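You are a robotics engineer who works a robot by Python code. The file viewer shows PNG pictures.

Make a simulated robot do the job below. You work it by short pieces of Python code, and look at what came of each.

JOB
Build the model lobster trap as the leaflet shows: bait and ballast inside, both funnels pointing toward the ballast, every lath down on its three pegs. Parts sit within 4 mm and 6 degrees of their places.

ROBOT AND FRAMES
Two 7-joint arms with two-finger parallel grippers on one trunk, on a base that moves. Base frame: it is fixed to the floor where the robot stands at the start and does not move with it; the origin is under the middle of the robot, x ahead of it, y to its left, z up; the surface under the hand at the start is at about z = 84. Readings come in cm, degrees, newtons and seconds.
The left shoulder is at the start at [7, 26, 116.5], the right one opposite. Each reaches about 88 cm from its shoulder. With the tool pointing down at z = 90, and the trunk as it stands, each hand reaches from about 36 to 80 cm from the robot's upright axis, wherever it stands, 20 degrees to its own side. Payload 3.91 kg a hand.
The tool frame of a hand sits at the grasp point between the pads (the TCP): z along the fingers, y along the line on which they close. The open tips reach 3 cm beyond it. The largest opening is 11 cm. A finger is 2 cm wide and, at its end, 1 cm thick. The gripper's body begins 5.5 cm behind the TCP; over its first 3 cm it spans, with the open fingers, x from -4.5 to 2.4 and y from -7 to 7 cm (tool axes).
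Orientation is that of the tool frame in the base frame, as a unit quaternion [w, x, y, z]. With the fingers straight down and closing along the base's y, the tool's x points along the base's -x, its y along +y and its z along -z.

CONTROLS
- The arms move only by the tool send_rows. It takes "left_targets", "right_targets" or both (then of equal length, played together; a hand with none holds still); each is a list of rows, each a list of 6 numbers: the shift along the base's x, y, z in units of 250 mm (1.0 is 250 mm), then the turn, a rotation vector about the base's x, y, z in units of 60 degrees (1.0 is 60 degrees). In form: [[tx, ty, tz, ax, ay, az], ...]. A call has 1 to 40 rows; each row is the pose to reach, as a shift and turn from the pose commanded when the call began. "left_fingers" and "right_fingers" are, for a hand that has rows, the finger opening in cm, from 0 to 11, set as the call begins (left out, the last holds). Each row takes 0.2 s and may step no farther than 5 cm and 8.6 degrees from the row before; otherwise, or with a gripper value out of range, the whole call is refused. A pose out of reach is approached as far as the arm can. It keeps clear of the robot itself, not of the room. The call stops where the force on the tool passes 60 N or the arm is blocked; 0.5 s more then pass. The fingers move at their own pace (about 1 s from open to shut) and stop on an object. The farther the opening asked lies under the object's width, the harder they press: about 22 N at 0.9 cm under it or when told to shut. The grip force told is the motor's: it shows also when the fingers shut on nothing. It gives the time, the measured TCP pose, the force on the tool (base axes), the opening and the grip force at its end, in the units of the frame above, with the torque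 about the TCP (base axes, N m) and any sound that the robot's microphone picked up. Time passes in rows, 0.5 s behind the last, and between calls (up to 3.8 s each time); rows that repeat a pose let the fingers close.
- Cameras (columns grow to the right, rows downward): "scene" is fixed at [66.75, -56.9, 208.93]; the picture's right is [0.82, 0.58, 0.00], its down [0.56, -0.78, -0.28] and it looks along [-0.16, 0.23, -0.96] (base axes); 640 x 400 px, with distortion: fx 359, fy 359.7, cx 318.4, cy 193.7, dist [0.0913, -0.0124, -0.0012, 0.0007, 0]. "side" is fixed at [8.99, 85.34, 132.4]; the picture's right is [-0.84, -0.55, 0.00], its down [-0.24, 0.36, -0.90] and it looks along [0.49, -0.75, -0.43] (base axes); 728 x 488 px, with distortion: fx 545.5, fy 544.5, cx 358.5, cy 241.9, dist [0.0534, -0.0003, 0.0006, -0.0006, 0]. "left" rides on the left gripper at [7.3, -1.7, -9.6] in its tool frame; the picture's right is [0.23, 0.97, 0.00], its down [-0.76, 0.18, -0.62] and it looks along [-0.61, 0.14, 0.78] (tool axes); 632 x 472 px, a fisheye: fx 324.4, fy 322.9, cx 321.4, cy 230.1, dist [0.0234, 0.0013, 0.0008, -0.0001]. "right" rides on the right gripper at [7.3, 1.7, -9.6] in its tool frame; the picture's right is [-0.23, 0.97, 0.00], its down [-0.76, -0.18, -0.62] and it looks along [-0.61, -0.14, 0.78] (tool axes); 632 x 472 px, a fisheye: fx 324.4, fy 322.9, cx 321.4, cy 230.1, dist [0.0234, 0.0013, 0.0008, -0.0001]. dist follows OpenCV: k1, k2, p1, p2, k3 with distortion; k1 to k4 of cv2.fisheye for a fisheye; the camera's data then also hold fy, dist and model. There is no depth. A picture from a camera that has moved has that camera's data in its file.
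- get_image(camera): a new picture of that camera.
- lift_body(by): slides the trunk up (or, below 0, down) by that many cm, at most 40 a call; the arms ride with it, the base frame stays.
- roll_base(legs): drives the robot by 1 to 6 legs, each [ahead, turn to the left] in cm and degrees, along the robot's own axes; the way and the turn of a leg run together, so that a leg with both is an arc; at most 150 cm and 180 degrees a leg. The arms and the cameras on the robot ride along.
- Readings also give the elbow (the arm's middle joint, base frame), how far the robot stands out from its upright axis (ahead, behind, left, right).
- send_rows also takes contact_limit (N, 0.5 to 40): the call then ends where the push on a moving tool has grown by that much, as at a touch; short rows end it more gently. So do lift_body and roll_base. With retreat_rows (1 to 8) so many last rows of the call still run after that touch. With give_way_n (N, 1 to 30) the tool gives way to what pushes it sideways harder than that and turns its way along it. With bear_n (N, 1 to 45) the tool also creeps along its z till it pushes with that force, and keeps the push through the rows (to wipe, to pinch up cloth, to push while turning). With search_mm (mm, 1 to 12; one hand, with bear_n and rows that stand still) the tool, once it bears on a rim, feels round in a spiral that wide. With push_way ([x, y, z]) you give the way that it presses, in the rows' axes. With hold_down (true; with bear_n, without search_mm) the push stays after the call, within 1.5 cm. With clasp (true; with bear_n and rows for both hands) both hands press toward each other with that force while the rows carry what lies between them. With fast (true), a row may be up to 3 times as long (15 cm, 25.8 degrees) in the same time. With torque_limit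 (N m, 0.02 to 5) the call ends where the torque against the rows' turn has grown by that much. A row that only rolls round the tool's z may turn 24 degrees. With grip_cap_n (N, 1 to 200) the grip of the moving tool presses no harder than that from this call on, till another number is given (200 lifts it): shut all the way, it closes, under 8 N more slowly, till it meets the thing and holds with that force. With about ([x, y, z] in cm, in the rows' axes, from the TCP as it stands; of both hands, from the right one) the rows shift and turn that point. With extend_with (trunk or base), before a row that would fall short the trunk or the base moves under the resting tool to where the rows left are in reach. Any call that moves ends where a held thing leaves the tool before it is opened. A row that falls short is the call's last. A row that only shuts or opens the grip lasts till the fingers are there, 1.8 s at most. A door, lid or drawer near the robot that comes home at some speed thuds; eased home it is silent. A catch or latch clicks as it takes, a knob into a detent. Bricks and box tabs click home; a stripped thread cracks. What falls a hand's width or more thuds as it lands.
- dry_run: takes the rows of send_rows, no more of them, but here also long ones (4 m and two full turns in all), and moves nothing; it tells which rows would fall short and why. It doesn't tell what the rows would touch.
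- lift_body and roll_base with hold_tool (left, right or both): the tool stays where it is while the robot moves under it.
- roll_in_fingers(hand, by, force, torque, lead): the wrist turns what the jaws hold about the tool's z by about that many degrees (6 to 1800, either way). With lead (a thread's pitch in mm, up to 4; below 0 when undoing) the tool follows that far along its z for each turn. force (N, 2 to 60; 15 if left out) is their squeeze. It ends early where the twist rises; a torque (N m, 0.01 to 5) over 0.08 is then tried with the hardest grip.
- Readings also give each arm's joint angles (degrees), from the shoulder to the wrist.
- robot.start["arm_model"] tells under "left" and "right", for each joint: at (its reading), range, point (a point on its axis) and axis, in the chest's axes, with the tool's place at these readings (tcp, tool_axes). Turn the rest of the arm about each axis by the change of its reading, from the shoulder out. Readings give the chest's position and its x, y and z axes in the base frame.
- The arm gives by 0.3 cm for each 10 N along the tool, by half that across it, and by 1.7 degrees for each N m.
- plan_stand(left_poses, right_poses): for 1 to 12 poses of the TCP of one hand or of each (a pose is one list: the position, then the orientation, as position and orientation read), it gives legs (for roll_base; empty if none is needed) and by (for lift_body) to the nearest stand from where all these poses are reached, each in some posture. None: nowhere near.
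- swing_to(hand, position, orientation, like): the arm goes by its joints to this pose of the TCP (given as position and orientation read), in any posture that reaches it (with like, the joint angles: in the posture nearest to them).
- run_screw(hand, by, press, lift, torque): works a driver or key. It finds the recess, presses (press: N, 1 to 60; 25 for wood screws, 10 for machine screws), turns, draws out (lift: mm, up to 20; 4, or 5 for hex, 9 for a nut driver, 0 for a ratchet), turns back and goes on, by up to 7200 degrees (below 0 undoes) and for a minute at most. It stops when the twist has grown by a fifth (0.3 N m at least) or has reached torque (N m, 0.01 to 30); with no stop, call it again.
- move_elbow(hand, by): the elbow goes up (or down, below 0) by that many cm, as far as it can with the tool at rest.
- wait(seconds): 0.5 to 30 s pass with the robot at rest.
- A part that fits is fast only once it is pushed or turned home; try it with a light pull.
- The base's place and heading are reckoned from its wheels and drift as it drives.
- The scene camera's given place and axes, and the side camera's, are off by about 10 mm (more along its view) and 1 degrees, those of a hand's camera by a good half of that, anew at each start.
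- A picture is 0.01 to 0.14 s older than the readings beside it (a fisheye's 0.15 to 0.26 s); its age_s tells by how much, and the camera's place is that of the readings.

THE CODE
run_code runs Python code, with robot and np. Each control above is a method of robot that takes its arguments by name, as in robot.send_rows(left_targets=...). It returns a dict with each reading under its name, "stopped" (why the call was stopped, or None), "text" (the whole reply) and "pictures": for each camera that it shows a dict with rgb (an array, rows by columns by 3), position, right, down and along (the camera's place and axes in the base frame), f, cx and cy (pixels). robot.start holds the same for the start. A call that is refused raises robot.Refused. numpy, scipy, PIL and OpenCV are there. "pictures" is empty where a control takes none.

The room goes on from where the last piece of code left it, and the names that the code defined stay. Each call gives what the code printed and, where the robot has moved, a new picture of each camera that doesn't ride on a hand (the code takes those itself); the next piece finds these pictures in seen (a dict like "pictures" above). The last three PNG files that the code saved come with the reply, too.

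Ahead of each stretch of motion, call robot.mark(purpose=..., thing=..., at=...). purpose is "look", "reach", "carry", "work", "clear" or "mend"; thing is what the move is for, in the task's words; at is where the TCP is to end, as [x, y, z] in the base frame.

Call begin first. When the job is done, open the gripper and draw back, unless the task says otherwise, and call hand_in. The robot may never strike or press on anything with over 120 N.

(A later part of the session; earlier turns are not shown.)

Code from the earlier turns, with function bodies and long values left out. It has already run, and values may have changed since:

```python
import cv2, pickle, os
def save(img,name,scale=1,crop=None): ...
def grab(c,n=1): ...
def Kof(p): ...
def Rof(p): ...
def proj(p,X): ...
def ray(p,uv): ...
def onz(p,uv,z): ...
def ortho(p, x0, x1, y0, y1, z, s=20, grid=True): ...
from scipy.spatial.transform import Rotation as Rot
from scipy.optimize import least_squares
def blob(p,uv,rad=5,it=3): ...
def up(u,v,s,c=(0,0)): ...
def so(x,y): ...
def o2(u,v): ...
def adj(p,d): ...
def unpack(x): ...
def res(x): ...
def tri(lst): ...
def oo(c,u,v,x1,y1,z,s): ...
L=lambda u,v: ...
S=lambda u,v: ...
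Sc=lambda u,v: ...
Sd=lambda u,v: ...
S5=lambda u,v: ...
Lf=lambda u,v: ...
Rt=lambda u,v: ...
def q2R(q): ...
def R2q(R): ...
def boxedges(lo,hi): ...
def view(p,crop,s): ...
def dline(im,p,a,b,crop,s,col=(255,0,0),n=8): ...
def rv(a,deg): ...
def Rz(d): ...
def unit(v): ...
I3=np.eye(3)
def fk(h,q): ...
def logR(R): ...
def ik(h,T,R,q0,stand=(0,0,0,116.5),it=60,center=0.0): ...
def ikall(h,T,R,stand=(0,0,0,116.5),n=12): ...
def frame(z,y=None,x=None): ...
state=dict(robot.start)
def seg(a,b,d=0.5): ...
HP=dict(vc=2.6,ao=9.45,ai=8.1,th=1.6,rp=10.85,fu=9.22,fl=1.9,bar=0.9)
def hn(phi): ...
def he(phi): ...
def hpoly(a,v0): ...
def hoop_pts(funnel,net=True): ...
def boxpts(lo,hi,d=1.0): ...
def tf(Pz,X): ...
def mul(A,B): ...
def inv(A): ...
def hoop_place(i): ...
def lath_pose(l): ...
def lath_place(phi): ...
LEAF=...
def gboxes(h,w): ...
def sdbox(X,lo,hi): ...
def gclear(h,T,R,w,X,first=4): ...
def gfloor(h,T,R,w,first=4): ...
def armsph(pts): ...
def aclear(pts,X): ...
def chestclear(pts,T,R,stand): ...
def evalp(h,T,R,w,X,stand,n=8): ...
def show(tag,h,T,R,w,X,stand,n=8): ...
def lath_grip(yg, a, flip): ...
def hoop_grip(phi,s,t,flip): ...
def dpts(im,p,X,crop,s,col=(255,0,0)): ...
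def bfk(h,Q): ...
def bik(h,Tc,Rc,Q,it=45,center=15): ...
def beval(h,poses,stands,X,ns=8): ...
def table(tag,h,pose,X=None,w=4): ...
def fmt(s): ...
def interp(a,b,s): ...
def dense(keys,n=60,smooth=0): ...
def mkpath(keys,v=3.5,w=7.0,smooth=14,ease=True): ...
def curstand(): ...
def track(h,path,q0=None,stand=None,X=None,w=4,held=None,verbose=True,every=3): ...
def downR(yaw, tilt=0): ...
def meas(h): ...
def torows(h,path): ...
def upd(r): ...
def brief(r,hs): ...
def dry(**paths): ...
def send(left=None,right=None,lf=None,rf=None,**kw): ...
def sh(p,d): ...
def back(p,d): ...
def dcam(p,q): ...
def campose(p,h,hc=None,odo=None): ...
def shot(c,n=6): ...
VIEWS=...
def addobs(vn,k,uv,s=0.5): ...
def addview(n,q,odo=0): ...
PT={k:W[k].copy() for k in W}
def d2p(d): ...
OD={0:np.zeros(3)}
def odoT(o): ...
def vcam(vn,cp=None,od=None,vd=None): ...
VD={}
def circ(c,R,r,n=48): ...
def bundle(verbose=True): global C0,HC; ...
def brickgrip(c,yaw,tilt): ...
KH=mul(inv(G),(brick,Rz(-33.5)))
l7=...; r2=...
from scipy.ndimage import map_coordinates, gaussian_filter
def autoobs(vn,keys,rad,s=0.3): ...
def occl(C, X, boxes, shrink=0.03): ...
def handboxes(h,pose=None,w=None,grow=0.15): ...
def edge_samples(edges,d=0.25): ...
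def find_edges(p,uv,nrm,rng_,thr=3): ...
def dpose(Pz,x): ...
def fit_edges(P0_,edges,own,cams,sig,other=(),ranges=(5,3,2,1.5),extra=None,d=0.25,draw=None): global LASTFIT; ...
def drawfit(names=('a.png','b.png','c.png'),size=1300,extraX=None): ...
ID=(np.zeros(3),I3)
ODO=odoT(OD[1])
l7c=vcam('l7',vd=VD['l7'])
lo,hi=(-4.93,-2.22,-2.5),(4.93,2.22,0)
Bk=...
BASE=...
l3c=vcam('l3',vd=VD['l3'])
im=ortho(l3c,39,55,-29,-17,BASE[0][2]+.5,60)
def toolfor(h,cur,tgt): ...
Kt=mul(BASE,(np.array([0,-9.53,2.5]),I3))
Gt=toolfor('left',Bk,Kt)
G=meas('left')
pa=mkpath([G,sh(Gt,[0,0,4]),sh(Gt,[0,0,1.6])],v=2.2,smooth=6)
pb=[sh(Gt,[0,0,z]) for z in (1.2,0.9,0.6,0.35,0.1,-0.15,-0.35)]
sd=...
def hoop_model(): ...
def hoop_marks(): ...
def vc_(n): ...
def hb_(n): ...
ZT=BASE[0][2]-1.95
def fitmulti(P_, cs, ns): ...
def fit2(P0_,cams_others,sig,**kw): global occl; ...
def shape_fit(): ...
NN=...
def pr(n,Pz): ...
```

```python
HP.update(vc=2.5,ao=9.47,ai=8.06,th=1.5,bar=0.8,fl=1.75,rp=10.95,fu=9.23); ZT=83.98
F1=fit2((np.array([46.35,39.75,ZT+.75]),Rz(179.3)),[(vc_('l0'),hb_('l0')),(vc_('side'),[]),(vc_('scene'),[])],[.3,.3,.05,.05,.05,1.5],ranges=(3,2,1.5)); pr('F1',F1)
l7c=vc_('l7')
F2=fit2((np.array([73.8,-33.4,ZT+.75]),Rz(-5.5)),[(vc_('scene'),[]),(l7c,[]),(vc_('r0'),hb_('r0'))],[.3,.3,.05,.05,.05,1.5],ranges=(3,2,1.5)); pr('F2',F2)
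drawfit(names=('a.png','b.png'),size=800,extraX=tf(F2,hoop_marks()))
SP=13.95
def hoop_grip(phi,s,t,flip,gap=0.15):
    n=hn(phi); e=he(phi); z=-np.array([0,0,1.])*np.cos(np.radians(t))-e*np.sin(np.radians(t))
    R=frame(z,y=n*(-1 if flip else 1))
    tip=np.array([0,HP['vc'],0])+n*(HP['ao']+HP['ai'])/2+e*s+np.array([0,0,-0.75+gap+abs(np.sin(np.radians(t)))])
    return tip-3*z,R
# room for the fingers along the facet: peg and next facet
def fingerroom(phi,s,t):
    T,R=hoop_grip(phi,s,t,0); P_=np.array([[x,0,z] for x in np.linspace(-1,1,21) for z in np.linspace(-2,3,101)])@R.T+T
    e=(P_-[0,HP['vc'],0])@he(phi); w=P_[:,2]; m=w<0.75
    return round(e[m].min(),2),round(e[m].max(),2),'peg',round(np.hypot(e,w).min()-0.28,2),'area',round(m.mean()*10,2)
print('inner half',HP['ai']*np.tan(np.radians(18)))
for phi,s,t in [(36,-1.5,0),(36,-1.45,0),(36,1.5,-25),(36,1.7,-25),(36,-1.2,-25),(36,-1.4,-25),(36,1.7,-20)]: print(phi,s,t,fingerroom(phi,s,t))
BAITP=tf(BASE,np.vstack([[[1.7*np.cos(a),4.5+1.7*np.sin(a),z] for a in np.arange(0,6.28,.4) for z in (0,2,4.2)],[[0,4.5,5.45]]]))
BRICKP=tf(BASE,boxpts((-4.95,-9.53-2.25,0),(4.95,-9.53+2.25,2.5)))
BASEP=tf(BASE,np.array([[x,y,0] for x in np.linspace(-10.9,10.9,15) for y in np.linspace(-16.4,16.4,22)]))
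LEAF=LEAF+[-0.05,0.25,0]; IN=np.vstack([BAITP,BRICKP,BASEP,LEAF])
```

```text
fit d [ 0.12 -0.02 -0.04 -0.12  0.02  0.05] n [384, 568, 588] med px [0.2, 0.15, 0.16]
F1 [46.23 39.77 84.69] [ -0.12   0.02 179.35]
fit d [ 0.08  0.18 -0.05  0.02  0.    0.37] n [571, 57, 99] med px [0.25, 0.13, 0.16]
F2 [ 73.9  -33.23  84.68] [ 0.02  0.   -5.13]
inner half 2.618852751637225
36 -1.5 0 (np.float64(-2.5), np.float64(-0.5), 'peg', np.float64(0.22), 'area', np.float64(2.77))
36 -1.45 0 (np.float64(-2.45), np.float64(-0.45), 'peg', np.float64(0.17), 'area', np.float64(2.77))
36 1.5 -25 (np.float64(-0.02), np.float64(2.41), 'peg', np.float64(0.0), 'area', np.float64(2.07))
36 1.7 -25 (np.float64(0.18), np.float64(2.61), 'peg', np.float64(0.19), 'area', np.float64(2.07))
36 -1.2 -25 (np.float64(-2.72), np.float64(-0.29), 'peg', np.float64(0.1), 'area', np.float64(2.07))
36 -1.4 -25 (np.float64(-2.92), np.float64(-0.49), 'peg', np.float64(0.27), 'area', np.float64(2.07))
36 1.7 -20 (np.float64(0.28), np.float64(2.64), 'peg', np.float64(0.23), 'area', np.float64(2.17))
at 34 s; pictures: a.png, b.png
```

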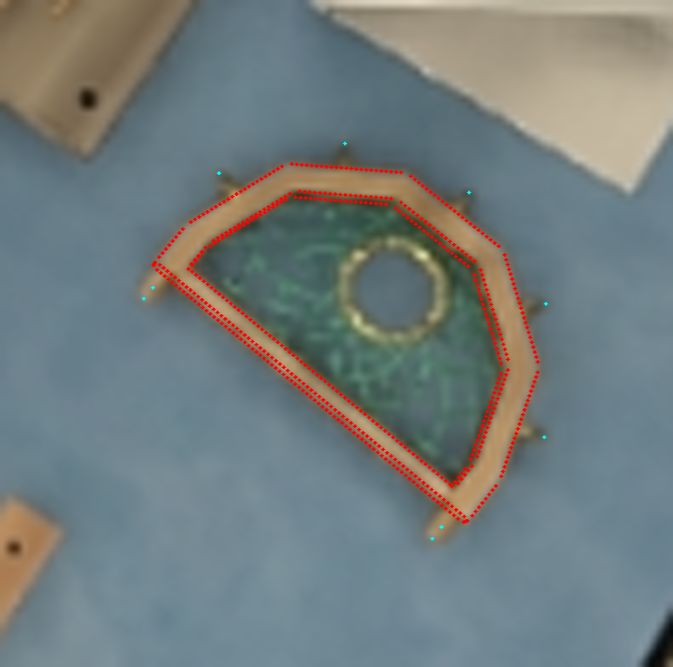

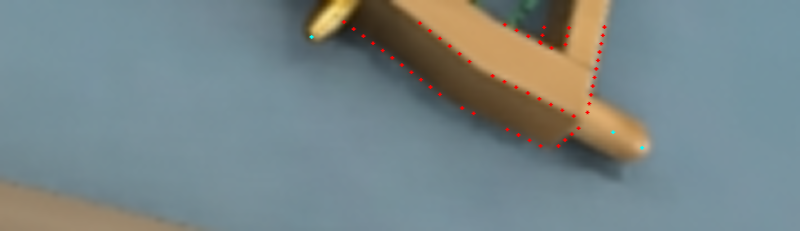

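```python
def gboxes(h,w):
    sy=-1 if h=='left' else 1
    return [((-1.05,w/2,0.3),(1.05,w/2+1,3)),((-1.05,-w/2-1,0.3),(1.05,-w/2,3)),((-1.2,w/2,-5.5),(1.2,w/2+1.6,0.3)),((-1.2,-w/2-1.6,-5.5),(1.2,-w/2,0.3)),
      ((-2.4,-6.1,-10.5),(2.4,6.1,-5.5)),((-4.5,-2.2,-10.5),(-2.4,2.2,-5.8)),((3,sy*1.7-1.7,-13),(9.3,sy*1.7+1.7,-8.6)),((-3.8,-3.8,-15),(3.8,3.8,-10.5))]
print(fingerroom(36,-0.97,-28))
S1=(0.1,0,28,129)
TAB=np.array([[x,y,ZT] for x in np.arange(27,90,2.) for y in np.arange(-60,46,2.)])
def roll(p,deg): return (p[0],p[1]@Rz(deg))
def hoop_carry(Hp,Ht,g,sgn,zmid=108,up=9):
    a=mul(Hp,g); b=mul(Ht,g); a1=sh(a,[0,0,up]); b1=sh(b,[0,0,7])
    # split into swing of the tool axis and roll about it
    za,zb=a[1][:,2],b[1][:,2]; ax=np.cross(za,zb); ang=np.degrees(np.arctan2(np.linalg.norm(ax),za@zb))
    Rm=(rv(ax,ang)@a[1]).T@b[1]; ro=np.degrees(np.arctan2(Rm[1,0],Rm[0,0]))
    if sgn>0 and ro<0: ro+=360
    if sgn<0 and ro>0: ro-=360
    keys=[a,sh(a,[0,0,3])]
    for s in np.linspace(0,1,9):
        T=a1[0]+(b1[0]-a1[0])*s; T[2]+=np.sin(np.pi*s)**0.8*max(0,zmid-(a1[0][2]+b1[0][2])/2)
        keys.append((T,rv(ax,ang*s)@a[1]@Rz(ro*s)))
    return keys+[sh(b,[0,0,3])],b,ro
for nm,Hp,i,opts in [('F1',F1,1,[(36,-.97,-28),(-36,.97,28)]),('F2',F2,0,[(36,-1.5,0),(-36,1.5,0)]),('N',NN,-1,[(36,-1.5,0),(-36,1.5,0),(0,1.5,0)])]:
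    Xp=np.vstack([IN]+[tf(hoop_place(j),hoop_pts(j>=0)) for j in (1,0,-1) if j>i])
    for phi,s,t in opts:
      for fl in (0,1):
        g=hoop_grip(phi,s,t,fl,0.33 if t else 0.15); held=tf(inv(g),hoop_pts(i>=0))
        sols=ikall('right',*mul(Hp,g),S1,10)
        for sgn in ((1,-1) if nm=='F1' else (0,)):
            keys,b,ro=hoop_carry(Hp,hoop_place(i),g,sgn,108 if nm=='F1' else 100)
            p=mkpath(keys,v=4,w=8,smooth=8)
            for q0,m,_,_ in sols[:4]:
                q,wv=track('right',p+[b],q0,S1,Xp,3,None,False)
                if wv[0]<0.3: print(nm,phi,t,fl,'roll %.0f'%ro,np.round(q0).astype(int),'->',np.round(q).astype(int),wv,len(p))
```

```text
(np.float64(-2.56), np.float64(-0.09), 'peg', np.float64(0.06), 'area', np.float64(2.03))
F1 36 -28 1 roll 178 [  81    1 -115   69  -42   20 -131] -> [ 22  70 -75 128  23 -11 -11] [ 0.   3.3  8.6  1.4 18.1 99. ] 29
F1 -36 28 0 roll 178 [  74   -1 -102   77  -63  -39  -24] -> [ 40  70 -77 116 -17  31  99] [ 0.  10.6  8.7  1.4 20.3 99. ] 29
F1 -36 28 1 roll -182 [ 56   1 -69  75 -73 -61 132] -> [ 41  70 -79 116 -17  31 -81] [ 0.   4.2  8.6  1.4 20.2 99. ] 29
F2 36 0 1 roll -6 [  78   36 -116   26  -65   24  -24] -> [ 26  79 -89 100  38  50   6] [ 0.   9.1  1.8  1.7 28.8 99. ] 16
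F2 -36 0 0 roll -6 [  78   55 -104   69  -66    2  103] -> [ 22  82 -97 111  40  45 102] [ 0.   9.2  3.4  0.3 22.2 99. ] 16
F2 -36 0 1 roll -6 [  78   55 -104   69  -65    2  -77] -> [ 23  82 -97 111  40  45 -78] [ 0.   9.8  3.4  0.3 22.2 99. ] 16
F2 -36 0 1 roll -6 [ 72  55 -91  67 -71  -3 -82] -> [ 22  82 -97 111  40  45 -78] [ 0.   7.3  3.4  0.3 22.2 99. ] 16
N 36 0 1 roll 8 [  83    3 -112   74  -67   -1   37] -> [  1  77 -73  74  78  68  42] [ 0.   3.1  6.1  1.3 24.3 99. ] 17
N -36 0 0 roll 8 [  79    4 -106   89  -74  -11  158] -> [  10   82 -100   88   80   61  133] [ 0.   2.   7.1  1.1 15.2 99. ] 17
N -36 0 1 roll 8 [  84    2 -114   91  -66   -6  -19] -> [  10   82 -100   88   80   61  -47] [ 0.   2.   7.1  1.1 16.6 99. ] 17
N 0 0 1 roll 8 [  82    3 -111   78  -68   -3    5] -> [  6  80 -86  80  80  64   1] [ 0.   4.   7.5  1.2 21.8 99. ] 18
at 34 s; pictures: none, as the robot has not moved
```

```python
def hoopplan(nm,Hp,i,phi,s,t,fl,sgn,stand,verbose=False):
    Xp=np.vstack([IN]+[tf(hoop_place(j),hoop_pts(j>=0)) for j in (1,0,-1) if j>i])
    g=hoop_grip(phi,s,t,fl,0.33 if t else 0.15)
    keys,b,ro=hoop_carry(Hp,hoop_place(i),g,sgn,108 if nm=='F1' else 100); p=mkpath(keys,v=4,w=8,smooth=8)
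    q0,e,_,_=ik('right',*mul(Hp,g),[78,10,-110,70,-62,0,0],stand,80,8)
    if e>0.1:
        for j7 in (-120,120):
            q0,e,_,_=ik('right',*mul(Hp,g),[78,10,-110,70,-62,0,j7],stand,80,8)
            if e<0.1: break
    q,wv=track('right',p+[b],q0,stand,Xp,3,None,verbose)
    print(nm,phi,t,fl,'e%.1f'%e,np.round(q0).astype(int),'->',np.round(q).astype(int),wv)
for st in [(0,0,22,122),(0,0,26,122),(0,0,22,129),(0,0,26,129),(0,0,26,135)]:
    print(st)
    hoopplan('F1',F1,1,-36,.97,28,0,1,st); hoopplan('F2',F2,0,36,-1.5,0,1,0,st); hoopplan('F2',F2,0,-36,1.5,0,1,0,st); hoopplan('N',NN,-1,36,-1.5,0,1,0,st); hoopplan('N',NN,-1,0,1.5,0,1,0,st); hoopplan('N',NN,-1,-36,.97,28,0,0,st)
G=meas('left'); Rp=Rz(-30)@frame([0.25,-0.1,-0.95],x=[0.8,0.6,0]); park=(Rz(-30)@np.array([33,43,0.])+[0,0,101],Rp)
pL=mkpath([G,sh(G,[-1,0.5,5]),(np.array([47,-10,101.]),interp(G,park,0.3)[1]),park],v=4)
q,wv=track('left',pL,X=IN,w=7); print(wv); dry(left=pL)
```

```text
(0, 0, 22, 122)
F1 -36 28 0 e0.0 [  84   -8 -104   77  -66  -29  -20] -> [ 52  66 -76 120 -25  30 109] [ 0.  12.3  8.7  1.4 20.6 99. ]
F2 36 0 1 e0.0 [  87   27 -133   26  -65   37  -18] -> [ 40  81 -88 108  22  46   7] [ 0.   7.9  0.3  1.7 28.  99. ]
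F2 -36 0 1 e0.0 [  91   46 -113   69  -70    9  -75] -> [ 40  86 -98 121  24  41 -75] [ 0.   7.7  3.4  0.3 20.9 99. ]
N 36 0 1 e0.0 [  91   -4 -112   73  -69    8   37] -> [  42   86 -102   90   53   66   28] [ 0.  13.6  7.1  1.3 25.2 99. ]
N 0 0 1 e0.0 [  92   -5 -113   78  -68    7    6] -> [  45   90 -106   96   49   65  -14] [ 0.  10.7  7.9  1.2 22.8 99. ]
N -36 28 0 e0.5 [  90  -21 -126   50  -82   43  132] -> [ 63  93 -93 101 -47  69  71] [ 0.3  2.  11.7  2.3 22.2 99. ]
(0, 0, 26, 122)
F1 -36 28 0 e0.0 [  86   -4 -106   83  -67  -29  -14] -> [ 52  72 -79 123 -19  29 108] [ 0.   9.8  8.7  1.4 20.  99. ]
F2 36 0 1 e0.0 [  87   37 -117   33  -71   22  -23] -> [ 41  85 -95 110  30  46   8] [ 0.   5.   1.8  1.7 27.7 99. ]
F2 -36 0 1 e0.0 [  91   54 -112   74  -70    6  -74] -> [  40   90 -105  122   31   42  -76] [ 0.   6.2  3.4  0.3 20.9 99. ]
N 36 0 1 e0.0 [  92    2 -112   79  -69    6   41] -> [  48   88 -118   88   70   64   36] [ 0.  12.5  6.8  1.3 24.4 99. ]
N 0 0 1 e0.0 [  92    1 -113   83  -68    5   10] -> [  56   93 -125   96   61   65   -9] [ 0.   7.7  7.9  1.2 21.9 99. ]
N -36 28 0 e0.0 [  92  -15 -127   59  -77   43  140] -> [ 62  98 -97 102 -43  70  71] [ 0.   6.4 11.7  2.3 21.3 99. ]
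(0, 0, 22, 129)
F1 -36 28 0 e0.0 [  73   -8 -100   69  -61  -38  -33] -> [ 43  61 -73 111 -27  31  98] [ 0.  10.2  8.7  1.4 21.9 99. ]
F2 36 0 1 e0.0 [  79   24 -145   21  -47   47   -5] -> [ 28  73 -79  98  21  50   2] [ 0.   5.8  0.2  1.7 29.2 99. ]
F2 -36 0 1 e0.0 [  81   43 -109   61  -64    6  -79] -> [ 26  78 -90 110  27  45 -79] [ 0.  11.3  3.4  0.3 22.3 99. ]
N 36 0 1 e0.0 [  81   -5 -109   63  -70    0   29] -> [ 19  76 -82  78  57  70  30] [ 0.  11.9  7.1  1.3 25.6 99. ]
N 0 0 1 e0.0 [  81   -6 -111   68  -69   -1   -2] -> [ 22  80 -89  84  58  67 -10] [ 0.  12.8  7.9  1.2 23.2 99. ]
N -36 28 0 e1.3 [  80  -21 -124   41  -82   34  128] -> [ 51  86 -92  93 -40  69  66] [ 1.1  2.  11.7  2.3 22.2 99. ]
(0, 0, 26, 129)
F1 -36 28 0 e0.0 [  74   -3 -102   75  -62  -38  -27] -> [ 41  67 -76 114 -21  31  99] [ 0.  10.6  8.7  1.4 20.9 99. ]
F2 36 0 1 e0.0 [  79   32 -128   24  -59   34  -18] -> [ 26  77 -85  99  32  50   5] [ 0.  10.7  0.9  1.7 29.  99. ]
F2 -36 0 1 e0.0 [  80   51 -108   67  -64    4  -77] -> [ 24  80 -95 111  35  45 -78] [ 0.  10.6  3.4  0.3 22.2 99. ]
N 36 0 1 e0.0 [  81    1 -109   70  -69   -2   33] -> [ 10  77 -80  75  74  68  40] [ 0.  10.   6.4  1.3 24.8 99. ]
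N 0 0 1 e0.0 [  82    0 -111   75  -68   -2    3] -> [ 15  80 -91  81  75  65  -2] [ 0.   9.4  7.8  1.2 22.3 99. ]
N -36 28 0 e0.0 [  82  -19 -132   45  -77   42  133] -> [ 48  91 -96  95 -29  70  70] [ 0.   5.2 11.7  2.3 21.3 99. ]
(0, 0, 26, 135)
F1 -36 28 0 e0.0 [  65   -3 -100   67  -53  -42  -40] -> [ 33  61 -71 105 -24  33  90] [ 0.  11.5  8.7  1.4 21.8 99. ]
F2 36 0 1 e0.1 [  70   26 -145   14  -39   49    0] -> [ 16  69 -75  89  29  55   2] [ 0.   6.7  0.4  1.7 30.8 99. ]
F2 -36 0 1 e0.0 [  72   47 -106   57  -59    5  -81] -> [ 14  73 -86 100  36  49 -78] [ 0.  15.2  3.4  0.3 24.4 99. ]
N 36 0 1 e0.0 [  72   -1 -106   60  -68   -8   24] -> [ -2  67 -59  65  60  78  32] [ 0.  11.7  7.1  1.3 25.4 99. ]
N 0 0 1 e0.0 [  73   -1 -108   65  -67   -8   -6] -> [ -3  70 -65  70  65  73  -5] [ 0.  12.3  7.9  1.2 22.8 99. ]
N -36 28 0 e0.6 [  78  -21 -145   44  -60   48  142] -> [ 36  83 -91  86 -24  71  68] [ 0.3  2.  11.7  2.3 22.6 99. ]
   0 [ 45.3 -22.7  91.8] [ 114  -16 -124  103  -74   -4   57] e0.0 m7 arm15.5 grip7.0 chest19.6 held99.0 [ 41.  -9. 129.]
   3 [ 46.2 -14.1  98.9] [ 125    0 -120  124  -71   -2   61] e0.0 m13 arm21.4 grip12.4 chest17.0 held99.0 [ 45.   1. 137.]
   6 [ 47.7  -2.8 101. ] [ 134   19 -127  142  -61   -5   57] e0.0 m2 arm23.9 grip14.9 chest14.6 held99.0 [ 48.  14. 141.]
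   9 [ 48.9   9.  101. ] [ 153   33 -145  142  -43   12   32] e8.0 m2 arm29.6 grip18.7 chest15.7 held99.0 [ 43.  27. 145.]
  12 [ 50.   19.6 101. ] [ 163   79 -145  142  -79   13    8] e1.4 m2 arm23.2 grip16.0 chest23.7 held99.0 [ 42.  48. 125.]
  13 [ 50.1  20.7 101. ] [ 165   81 -145  142  -82   14    6] e1.1 m2 arm23.3 grip15.8 chest24.0 held99.0 [ 41.  49. 123.]
[32.8  2.  15.5  7.  11.4 99. ]
DRY left hand would fall short: row 8, 9, 10, 11, 12, 13, 14 (row 8: joint 3, 4 at its end (1 is at the shoulder); short by 1.0 cm and 1.0 degrees; another posture of the arm reaches the last pose; with extend_with the robot looks for a place from which the rows are in reach)
at 34 s; pictures: scene, side
```

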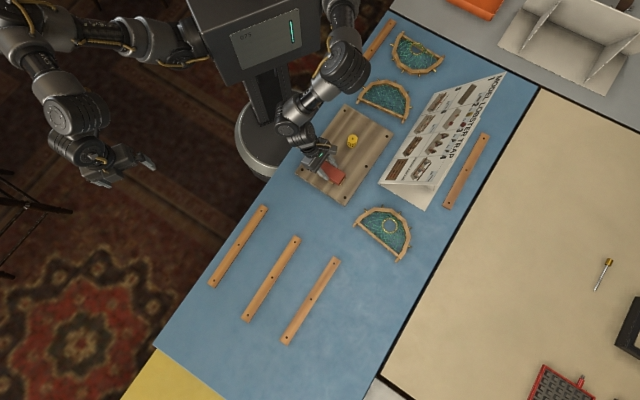

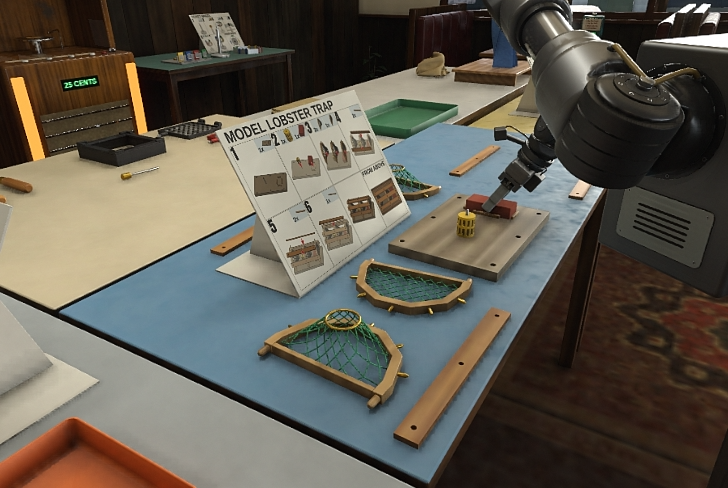

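```python
for st in [(4,0,24,129),(7,0,24,129),(7,0,24,134),(7,0,28,134),(10,0,26,134)]:
    print(st)
    hoopplan('F1',F1,1,-36,.97,28,0,1,st); hoopplan('F2',F2,0,36,-1.5,0,1,0,st); hoopplan('F2',F2,0,36,1.5,0,1,0,st); hoopplan('N',NN,-1,36,-1.5,0,1,0,st); hoopplan('N',NN,-1,0,1.5,0,1,0,st)
G=meas('left'); Rp=Rz(-30)@frame([0.15,0.1,-0.95],x=[0.9,0.3,0]); park=(Rz(-30)@np.array([44,50,0.])+[0,0,99],Rp)
pL=mkpath([G,sh(G,[-0.5,0.5,5]),(np.array([51,-9,100.]),interp(G,park,0.4)[1]),park],v=4)
q,wv=track('left',pL,X=IN,w=7); print(wv); dry(left=pL)
```

```text
(4, 0, 24, 129)
F1 -36 28 0 e0.0 [  73   -8 -103   77  -66  -40  -21] -> [ 41  66 -78 119 -19  25  98] [ 0.   7.5  8.7  1.4 17.4 99. ]
F2 36 0 1 e0.0 [  79   41 -107   45  -67   10  -17] -> [ 27  77 -88 105  29  47  -1] [ 0.   9.5  2.6  1.7 25.5 99. ]
F2 36 0 1 e0.0 [  78   34 -116   28  -65   23  -24] -> [ 25  74 -84  98  28  50   1] [ 0.   9.3  3.6  0.1 28.  99. ]
N 36 0 1 e0.0 [  82   -2 -110   76  -69   -3   40] -> [ 17  80 -92  84  66  65  27] [ 0.  11.4  7.1  1.3 21.2 99. ]
N 0 0 1 e0.0 [  82   -4 -111   79  -68   -4    9] -> [ 19  83 -98  90  65  64 -15] [ 0.   7.   7.9  1.2 18.8 99. ]
(7, 0, 24, 129)
F1 -36 28 0 e0.0 [  73  -10 -104   80  -69  -41  -14] -> [ 40  67 -81 124 -17  21  97] [ 0.   2.4  8.7  1.4 14.5 99. ]
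F2 36 0 1 e0.0 [  79   47 -105   60  -66    5  -10] -> [ 26  79 -91 109  31  45  -5] [ 0.  10.   2.6  1.7 22.9 99. ]
F2 36 0 1 e0.0 [  79   44 -106   49  -66    9  -17] -> [ 25  76 -88 103  30  48  -2] [ 0.   9.5  4.8  0.1 25.4 99. ]
N 36 0 1 e0.0 [  82   -3 -111   81  -69   -5   46] -> [ 17  82 -97  90  65  64  20] [ 0.   6.2  7.1  1.3 18.3 99. ]
N 0 0 1 e0.0 [  82   -5 -112   84  -68   -6   14] -> [  20   85 -104   95   64   63  -22] [ 0.   2.   7.9  1.2 15.9 99. ]
(7, 0, 24, 134)
F1 -36 28 0 e0.0 [  64   -9 -100   73  -62  -49  -29] -> [ 32  62 -77 116 -19  24  91] [ 0.   5.3  8.7  1.4 15.5 99. ]
F2 36 0 1 e0.0 [  72   43 -102   51  -63    5  -14] -> [ 17  72 -84 101  30  49  -6] [ 0.  13.   2.6  1.7 24.6 99. ]
F2 36 0 1 e0.0 [  72   39 -105   38  -62   11  -22] -> [ 17  69 -80  94  29  52  -4] [ 0.  12.5  4.8  0.1 27.3 99. ]
N 36 0 1 e0.0 [  74   -4 -108   73  -69  -11   38] -> [  3  74 -79  80  63  68  21] [ 0.  11.7  7.1  1.3 18.7 99. ]
N 0 0 1 e0.0 [  74   -6 -110   76  -69  -11    7] -> [  3  77 -84  85  64  66 -20] [ 0.   7.7  7.9  1.2 16.2 99. ]
(7, 0, 28, 134)
F1 -36 28 0 e0.0 [  65   -5 -102   77  -64  -48  -22] -> [ 29  67 -79 118 -13  23  90] [ 0.   3.3  8.7  1.4 14.4 99. ]
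F2 36 0 1 e0.0 [  71   51 -101   58  -62    3  -12] -> [ 14  75 -88 101  40  49  -4] [ 0.  13.2  2.6  1.7 24.7 99. ]
F2 36 0 1 e0.0 [  71   48 -102   46  -62    8  -19] -> [ 14  71 -85  94  40  51   0] [ 0.  12.9  4.8  0.1 27.3 99. ]
N 36 0 1 e0.0 [  74    1 -109   78  -68  -12   42] -> [-10  74 -72  77  74  68  27] [ 0.   4.9  7.1  1.3 18.  99. ]
N 0 0 1 e0.0 [  74   -1 -110   81  -68  -12   11] -> [ -9  76 -79  82  75  65 -14] [ 0.   5.2  7.9  1.2 15.4 99. ]
(10, 0, 26, 134)
F1 -36 28 0 e0.0 [  64   -9 -102   77  -67  -50  -19] -> [ 37  65 -93 121  -7  20  90] [ 0.4  2.   8.7  1.4 12.2 99. ]
F2 36 0 1 e0.0 [  71   52 -100   66  -62   -1   -7] -> [ 14  74 -89 105  36  47  -9] [ 0.  13.3  2.6  1.7 22.3 99. ]
F2 36 0 1 e0.0 [  71   50 -101   57  -62    3  -13] -> [ 14  71 -86  98  36  50  -6] [ 0.  13.1  4.8  0.1 24.9 99. ]
N 36 0 1 e0.0 [  74   -3 -110   80  -69  -13   46] -> [ -4  76 -81  83  69  66  18] [ 0.   6.   7.1  1.3 15.4 99. ]
N 0 0 1 e0.0 [  74   -5 -111   82  -69  -13   15] -> [ -5  78 -85  88  69  64 -23] [ 0.   2.1  7.9  1.2 12.8 99. ]
   0 [ 45.5 -22.7  91.8] [ 114  -16 -124  103  -74   -4   56] e0.0 m7 arm15.4 grip6.8 chest19.8 held99.0 [ 41.  -9. 129.]
   3 [ 48.7 -14.3  98. ] [ 123    1 -122  119  -71   -2   50] e0.0 m13 arm19.9 grip10.9 chest19.8 held99.0 [ 46.   1. 136.]
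   6 [53.1 -3.9 99.8] [ 126   23 -123  129  -71   -2   34] e0.0 m13 arm21.5 grip12.6 chest20.5 held99.0 [ 51.  15. 136.]
   9 [57.4  6.9 99.5] [ 127   45 -124  130  -75   -1   11] e0.0 m9 arm20.2 grip11.1 chest23.2 held99.0 [ 52.  29. 132.]
  12 [61.7 17.7 99.1] [ 129   64 -124  121  -82    2  -18] e0.0 m2 arm14.7 grip5.7 chest29.9 held99.0 [ 49.  40. 127.]
  14 [63.1 21.3 99. ] [ 133   68 -130  116  -82    4  -28] e0.0 m2 arm12.8 grip3.8 chest32.7 held99.0 [ 48.  42. 127.]
[ 0.   2.  12.8  3.8 19.3 99. ]
DRY every row is in reach
at 34 s; pictures: scene, side
```

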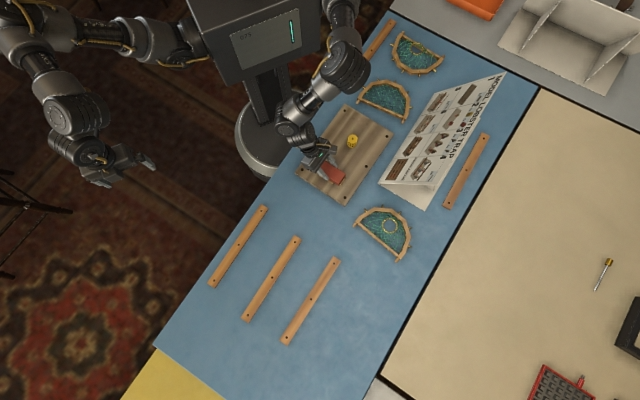

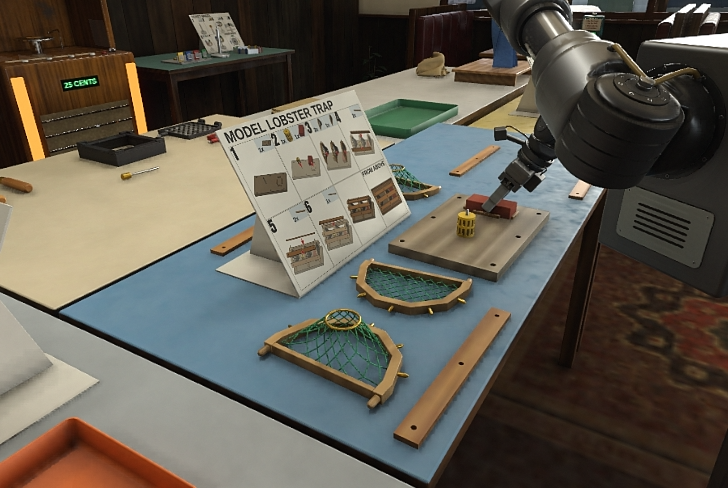

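```python
G=meas('left')
robot.mark(purpose='clear',thing='ballast',at=(G[0]+[0,0,12.5]).tolist())
r=send(left=[G],lf=6.5)
r=robot.lift_body(by=12.5); upd(r); brief(r,['left','right'])
gF1=hoop_grip(-36,.97,28,0,0.33); A1=mul(F1,gF1)
robot.mark(purpose='reach',thing='first funnel hoop',at=A1[0].tolist())
r=robot.roll_base(legs=[[3,54]]); upd(r); brief(r,['left','right'])
OD[2]=OD[1].copy(); ODO=odoT(OD[2])
l9=shot('left'); r3=shot('right'); addview('l9',l9,2); addview('r3',r3,2); VIEWS['l9']['w']=6.5
crop=(0,0,632,472); im=view(l9,crop,2.2); dpts(im,l9,np.vstack([[PT[k] for k in PT if k[0] in 'Dnf'],tf(F1,hoop_marks()),tf(NN,hoop_marks())]),crop,2.2); save(im,'a.png')
im=view(r3,crop,2.2); dpts(im,r3,np.vstack([[PT[k] for k in PT if k[0] in 'ABCnf'],tf(F2,hoop_marks())]),crop,2.2); save(im,'b.png')
```

```text
t 34.9 stopped: None
  left [45.71, -22.9, 89.88] F [-0.1, -0.4, -0.3] M [-0.03, -0.05, 0.0] w 6.49 g 0.1 q [113, -18, -128, 102, -71, -5, 57]
  extra {'left_mean force': [0.05, 0.09, -1.09], 'right_mean force': [-0.74, 0.1, 0.3], "left joints allow a turn about the tool's z of": [70.0, -110.0]}
  chest [0.08, -0.02, 116.64] base [0.34, 0.12, -30.0]
t 37.0 stopped: None
  left [45.73, -22.98, 102.37] F [0.9, 0.2, 0.4] M [-0.01, 0.01, 0.04] w 6.49 g 0.1 q [112, -18, -127, 102, -71, -5, 57]
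  right [7.94, -62.91, 129.84] F [0.5, 0.2, -0.1] M [0.03, 0.01, -0.04] w 11.01 g 0.1 q [-6, 137, 10, 107, -74, 45, 120]
  chest [-0.01, -0.12, 128.9] base [0.34, 0.12, -30.0]
t 40.0 stopped: None
  left [48.8, 22.4, 102.53] F [0.3, -0.5, 0.4] M [0.01, -0.01, 0.02] w 6.49 g 0.0 q [112, -18, -127, 102, -71, -5, 57]
  right [57.7, -31.92, 129.96] F [-0.4, 0.5, 0.5] M [0.01, 0.0, 0.04] w 11.01 g 0.0 q [-6, 137, 10, 107, -74, 45, 120]
  chest [2.98, -0.27, 129.05] base [2.45, 0.07, 22.9]
at 40 s; pictures: scene, side, a.png, b.png
```

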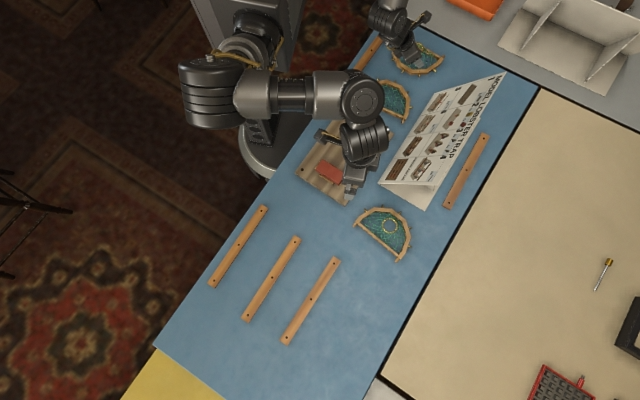

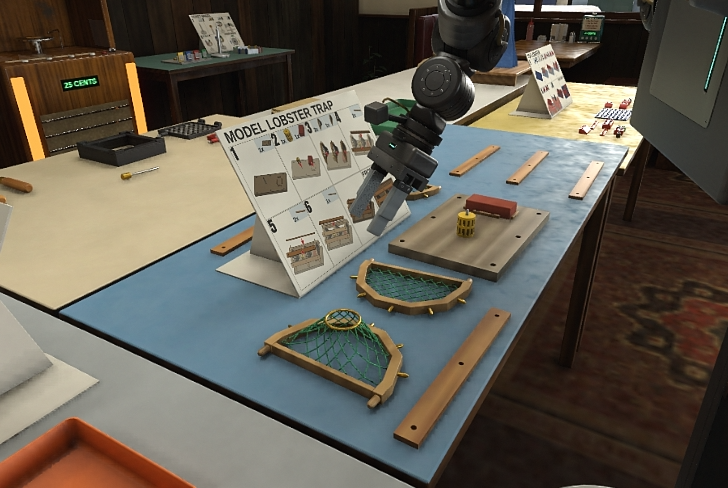

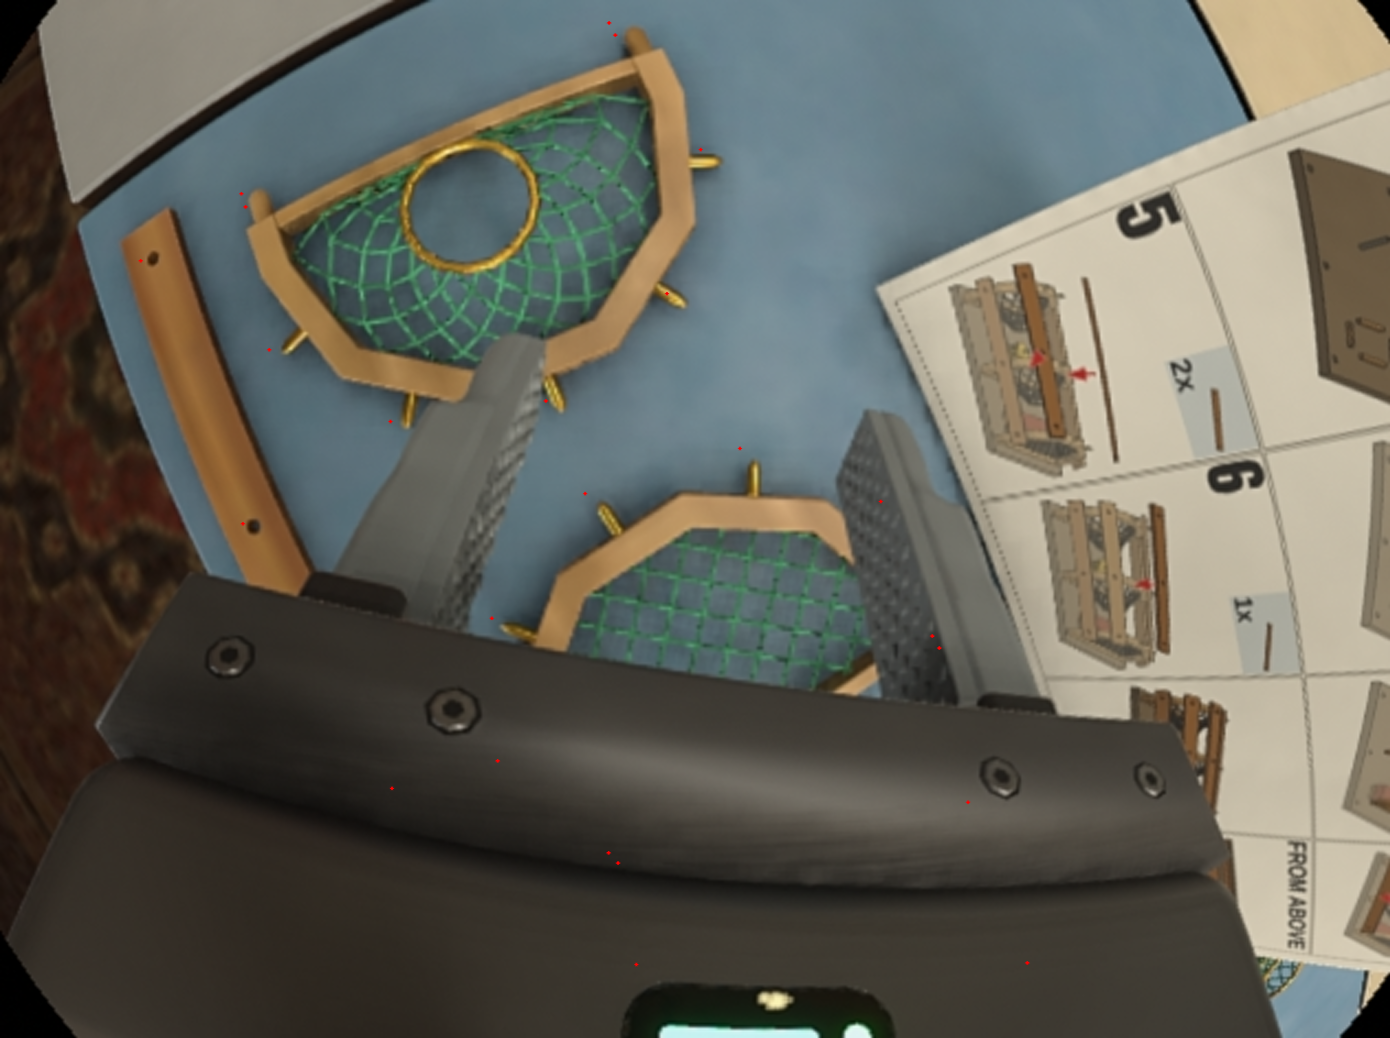

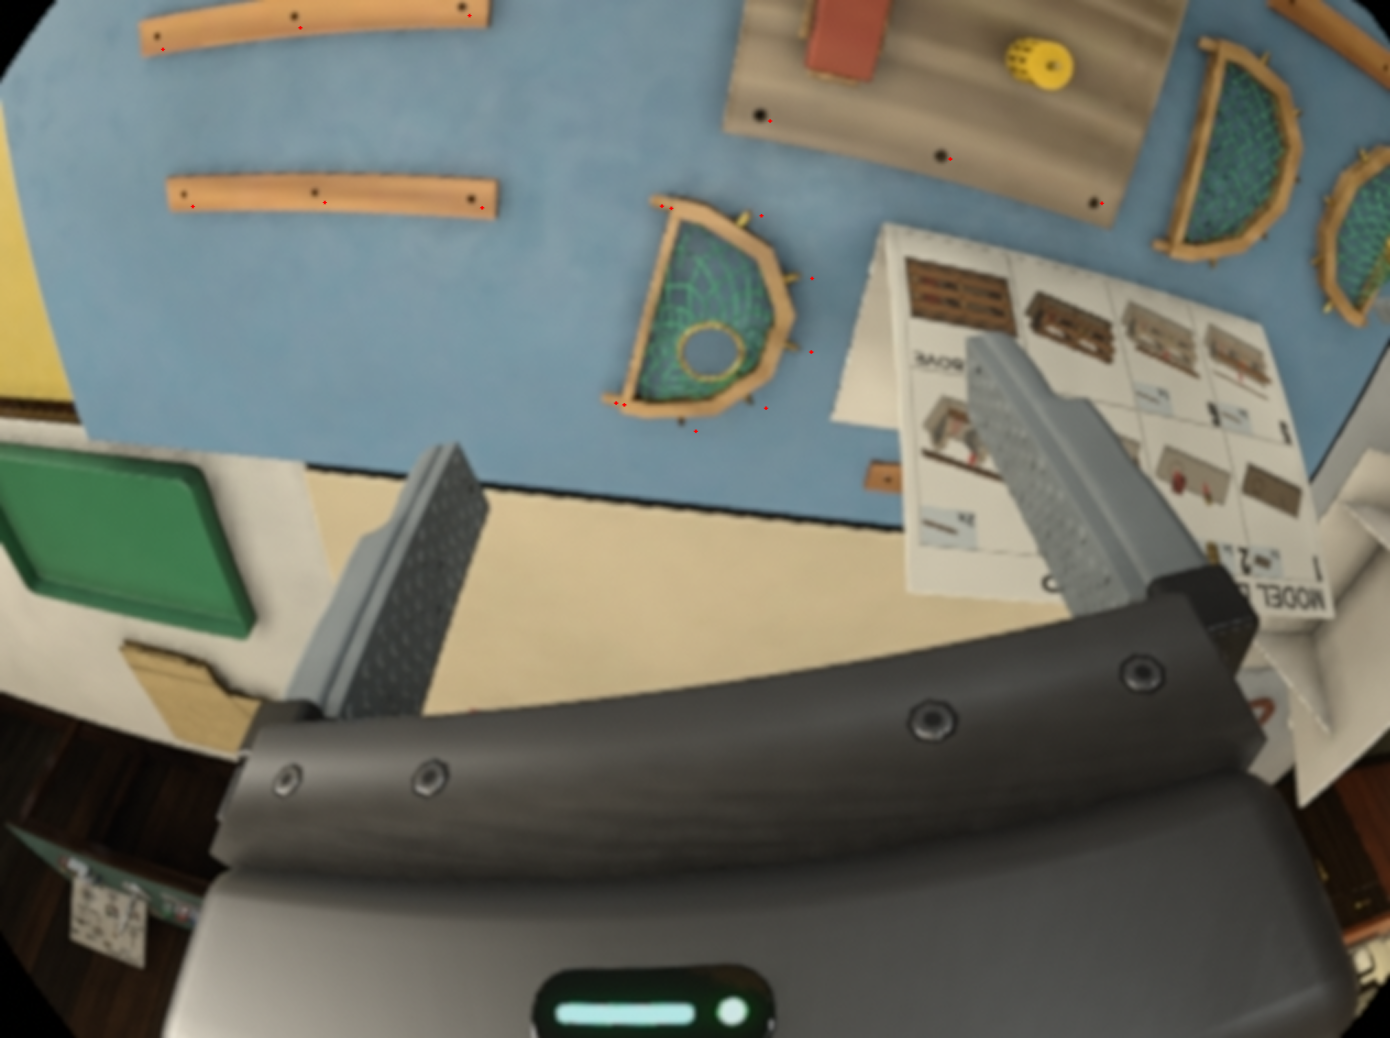

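```python
for k,uv,rad in [('B3',(157,36),4),('B2',(294,16),4),('C3',(184,194),4),('C2',(315,192),4),('C1',(471,199),4),('fR',(760,115),5),('fM',(941,156),5),('fL',(1094,203),4),('E3',(888,480),3)]:
    addobs('r3',k,blob(r3,up(*uv,2.2),rad),0.25)
for k,uv,rad in [('D1',(153,258),5),('D2',(254,526),6)]: addobs('l9',k,blob(l9,up(*uv,2.2),rad),0.3)
addobs('l9','leafBL',up(877,288,2.2),1.2); addobs('l9','Fp72f',up(721,162,2.2),1); addobs('l9','Np0',up(601,504,2.2),1); addobs('l9','Np36',up(754,461,2.2),1)
bundle(); ODO=odoT(OD[2])
def setbase():
    global BASE
    d=PT['nR']+PT['fR']-PT['nL']-PT['fL']
    BASE=(np.mean([PT[k] for k in ['nL','nM','nR','fL','fM','fR']],0),Rz(np.degrees(np.arctan2(d[0],-d[1])))); pr('BASE',BASE)
setbase()
NN=fit2(NN,[(vc_(n),hb_(n)) for n in ('l3','l0','l1','l9','r3')]+[(vc_('side'),[])],[.3,.3,.1,.05,.05,1.5],ranges=(3,2,1.5)); pr('N',NN)
F2=fit2(F2,[(vc_('r3'),hb_('r3')),(vc_('scene'),[]),(vc_('l7'),[])],[.3,.3,.1,.05,.05,1.5],ranges=(3,2,1.5)); pr('F2',F2)
F1=fit2(F1,[(vc_('l9'),hb_('l9')),(vc_('l0'),hb_('l0')),(vc_('side'),[]),(vc_('scene'),[])],[.3,.3,.1,.05,.05,1.5],ranges=(3,2,1.5)); pr('F1',F1)
drawfit(names=('a.png',),extraX=tf(F1,hoop_pts(1)[-21:]))
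```

```text
rms 0.49049777953220997 n 365
scene [ 0.37  0.3  -0.48 -1.61 -0.42  0.03]
side [-0.09  0.28  0.2  -0.13 -0.6  -0.1 ]
left [ 0.2  -0.    0.07  0.25  0.14 -0.45]
right [ 0.04 -0.28 -0.33 -0.15  0.16  0.06]
l0 [ 0.03  0.05 -0.05 -0.11  0.1  -0.13]
r0 [ 0.01 -0.03  0.05 -0.09 -0.01  0.06]
l1 [ 0.16  0.    0.14  0.1  -0.09  0.39]
l2 [-0.1  -0.01 -0.06 -0.    0.04 -0.06]
l3 [ 0.    0.    0.01 -0.09 -0.1   0.  ]
l5 [-0.05 -0.01 -0.    0.04 -0.02 -0.07]
l7 [ 0.   -0.01 -0.01  0.06  0.03  0.03]
r2 [-0.01  0.01 -0.03 -0.02  0.06 -0.01]
l9 [ 0.01 -0.01  0.03  0.03  0.06 -0.02]
r3 [ 0.    0.01 -0.03  0.08 -0.02 -0.04]
odo {0: array([0., 0., 0.]), 1: array([-0.04,  0.14, -0.32]), 2: array([-0.13,  0.  ,  0.68])}
bad [('l1', 'Ncor', [2.5, 2.6]), ('side', 'bk2', [1.6, -0.0])]
BASE [ 46.91 -13.6   85.86] [0.   0.   1.15]
fit d [-0.01  0.01  0.01  0.02 -0.01  0.01] n [499, 442, 453, 158, 542, 562] med px [0.15, 0.16, 0.16, 0.41, 0.22, 0.15]
N [48.07  8.86 84.73] [-0.19  0.04  9.25]
fit d [-0.   -0.02  0.02  0.01 -0.   -0.18] n [570, 571, 58] med px [0.15, 0.21, 0.14]
F2 [ 73.89 -33.25  84.7 ] [ 0.04 -0.   -5.3 ]
fit d [ 0.01  0.    0.02 -0.02 -0.01  0.  ] n [478, 385, 568, 588] med px [0.18, 0.2, 0.15, 0.16]
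F1 [46.22 39.77 84.71] [ -0.14   0.01 179.35]
at 40 s; pictures: a.png
```

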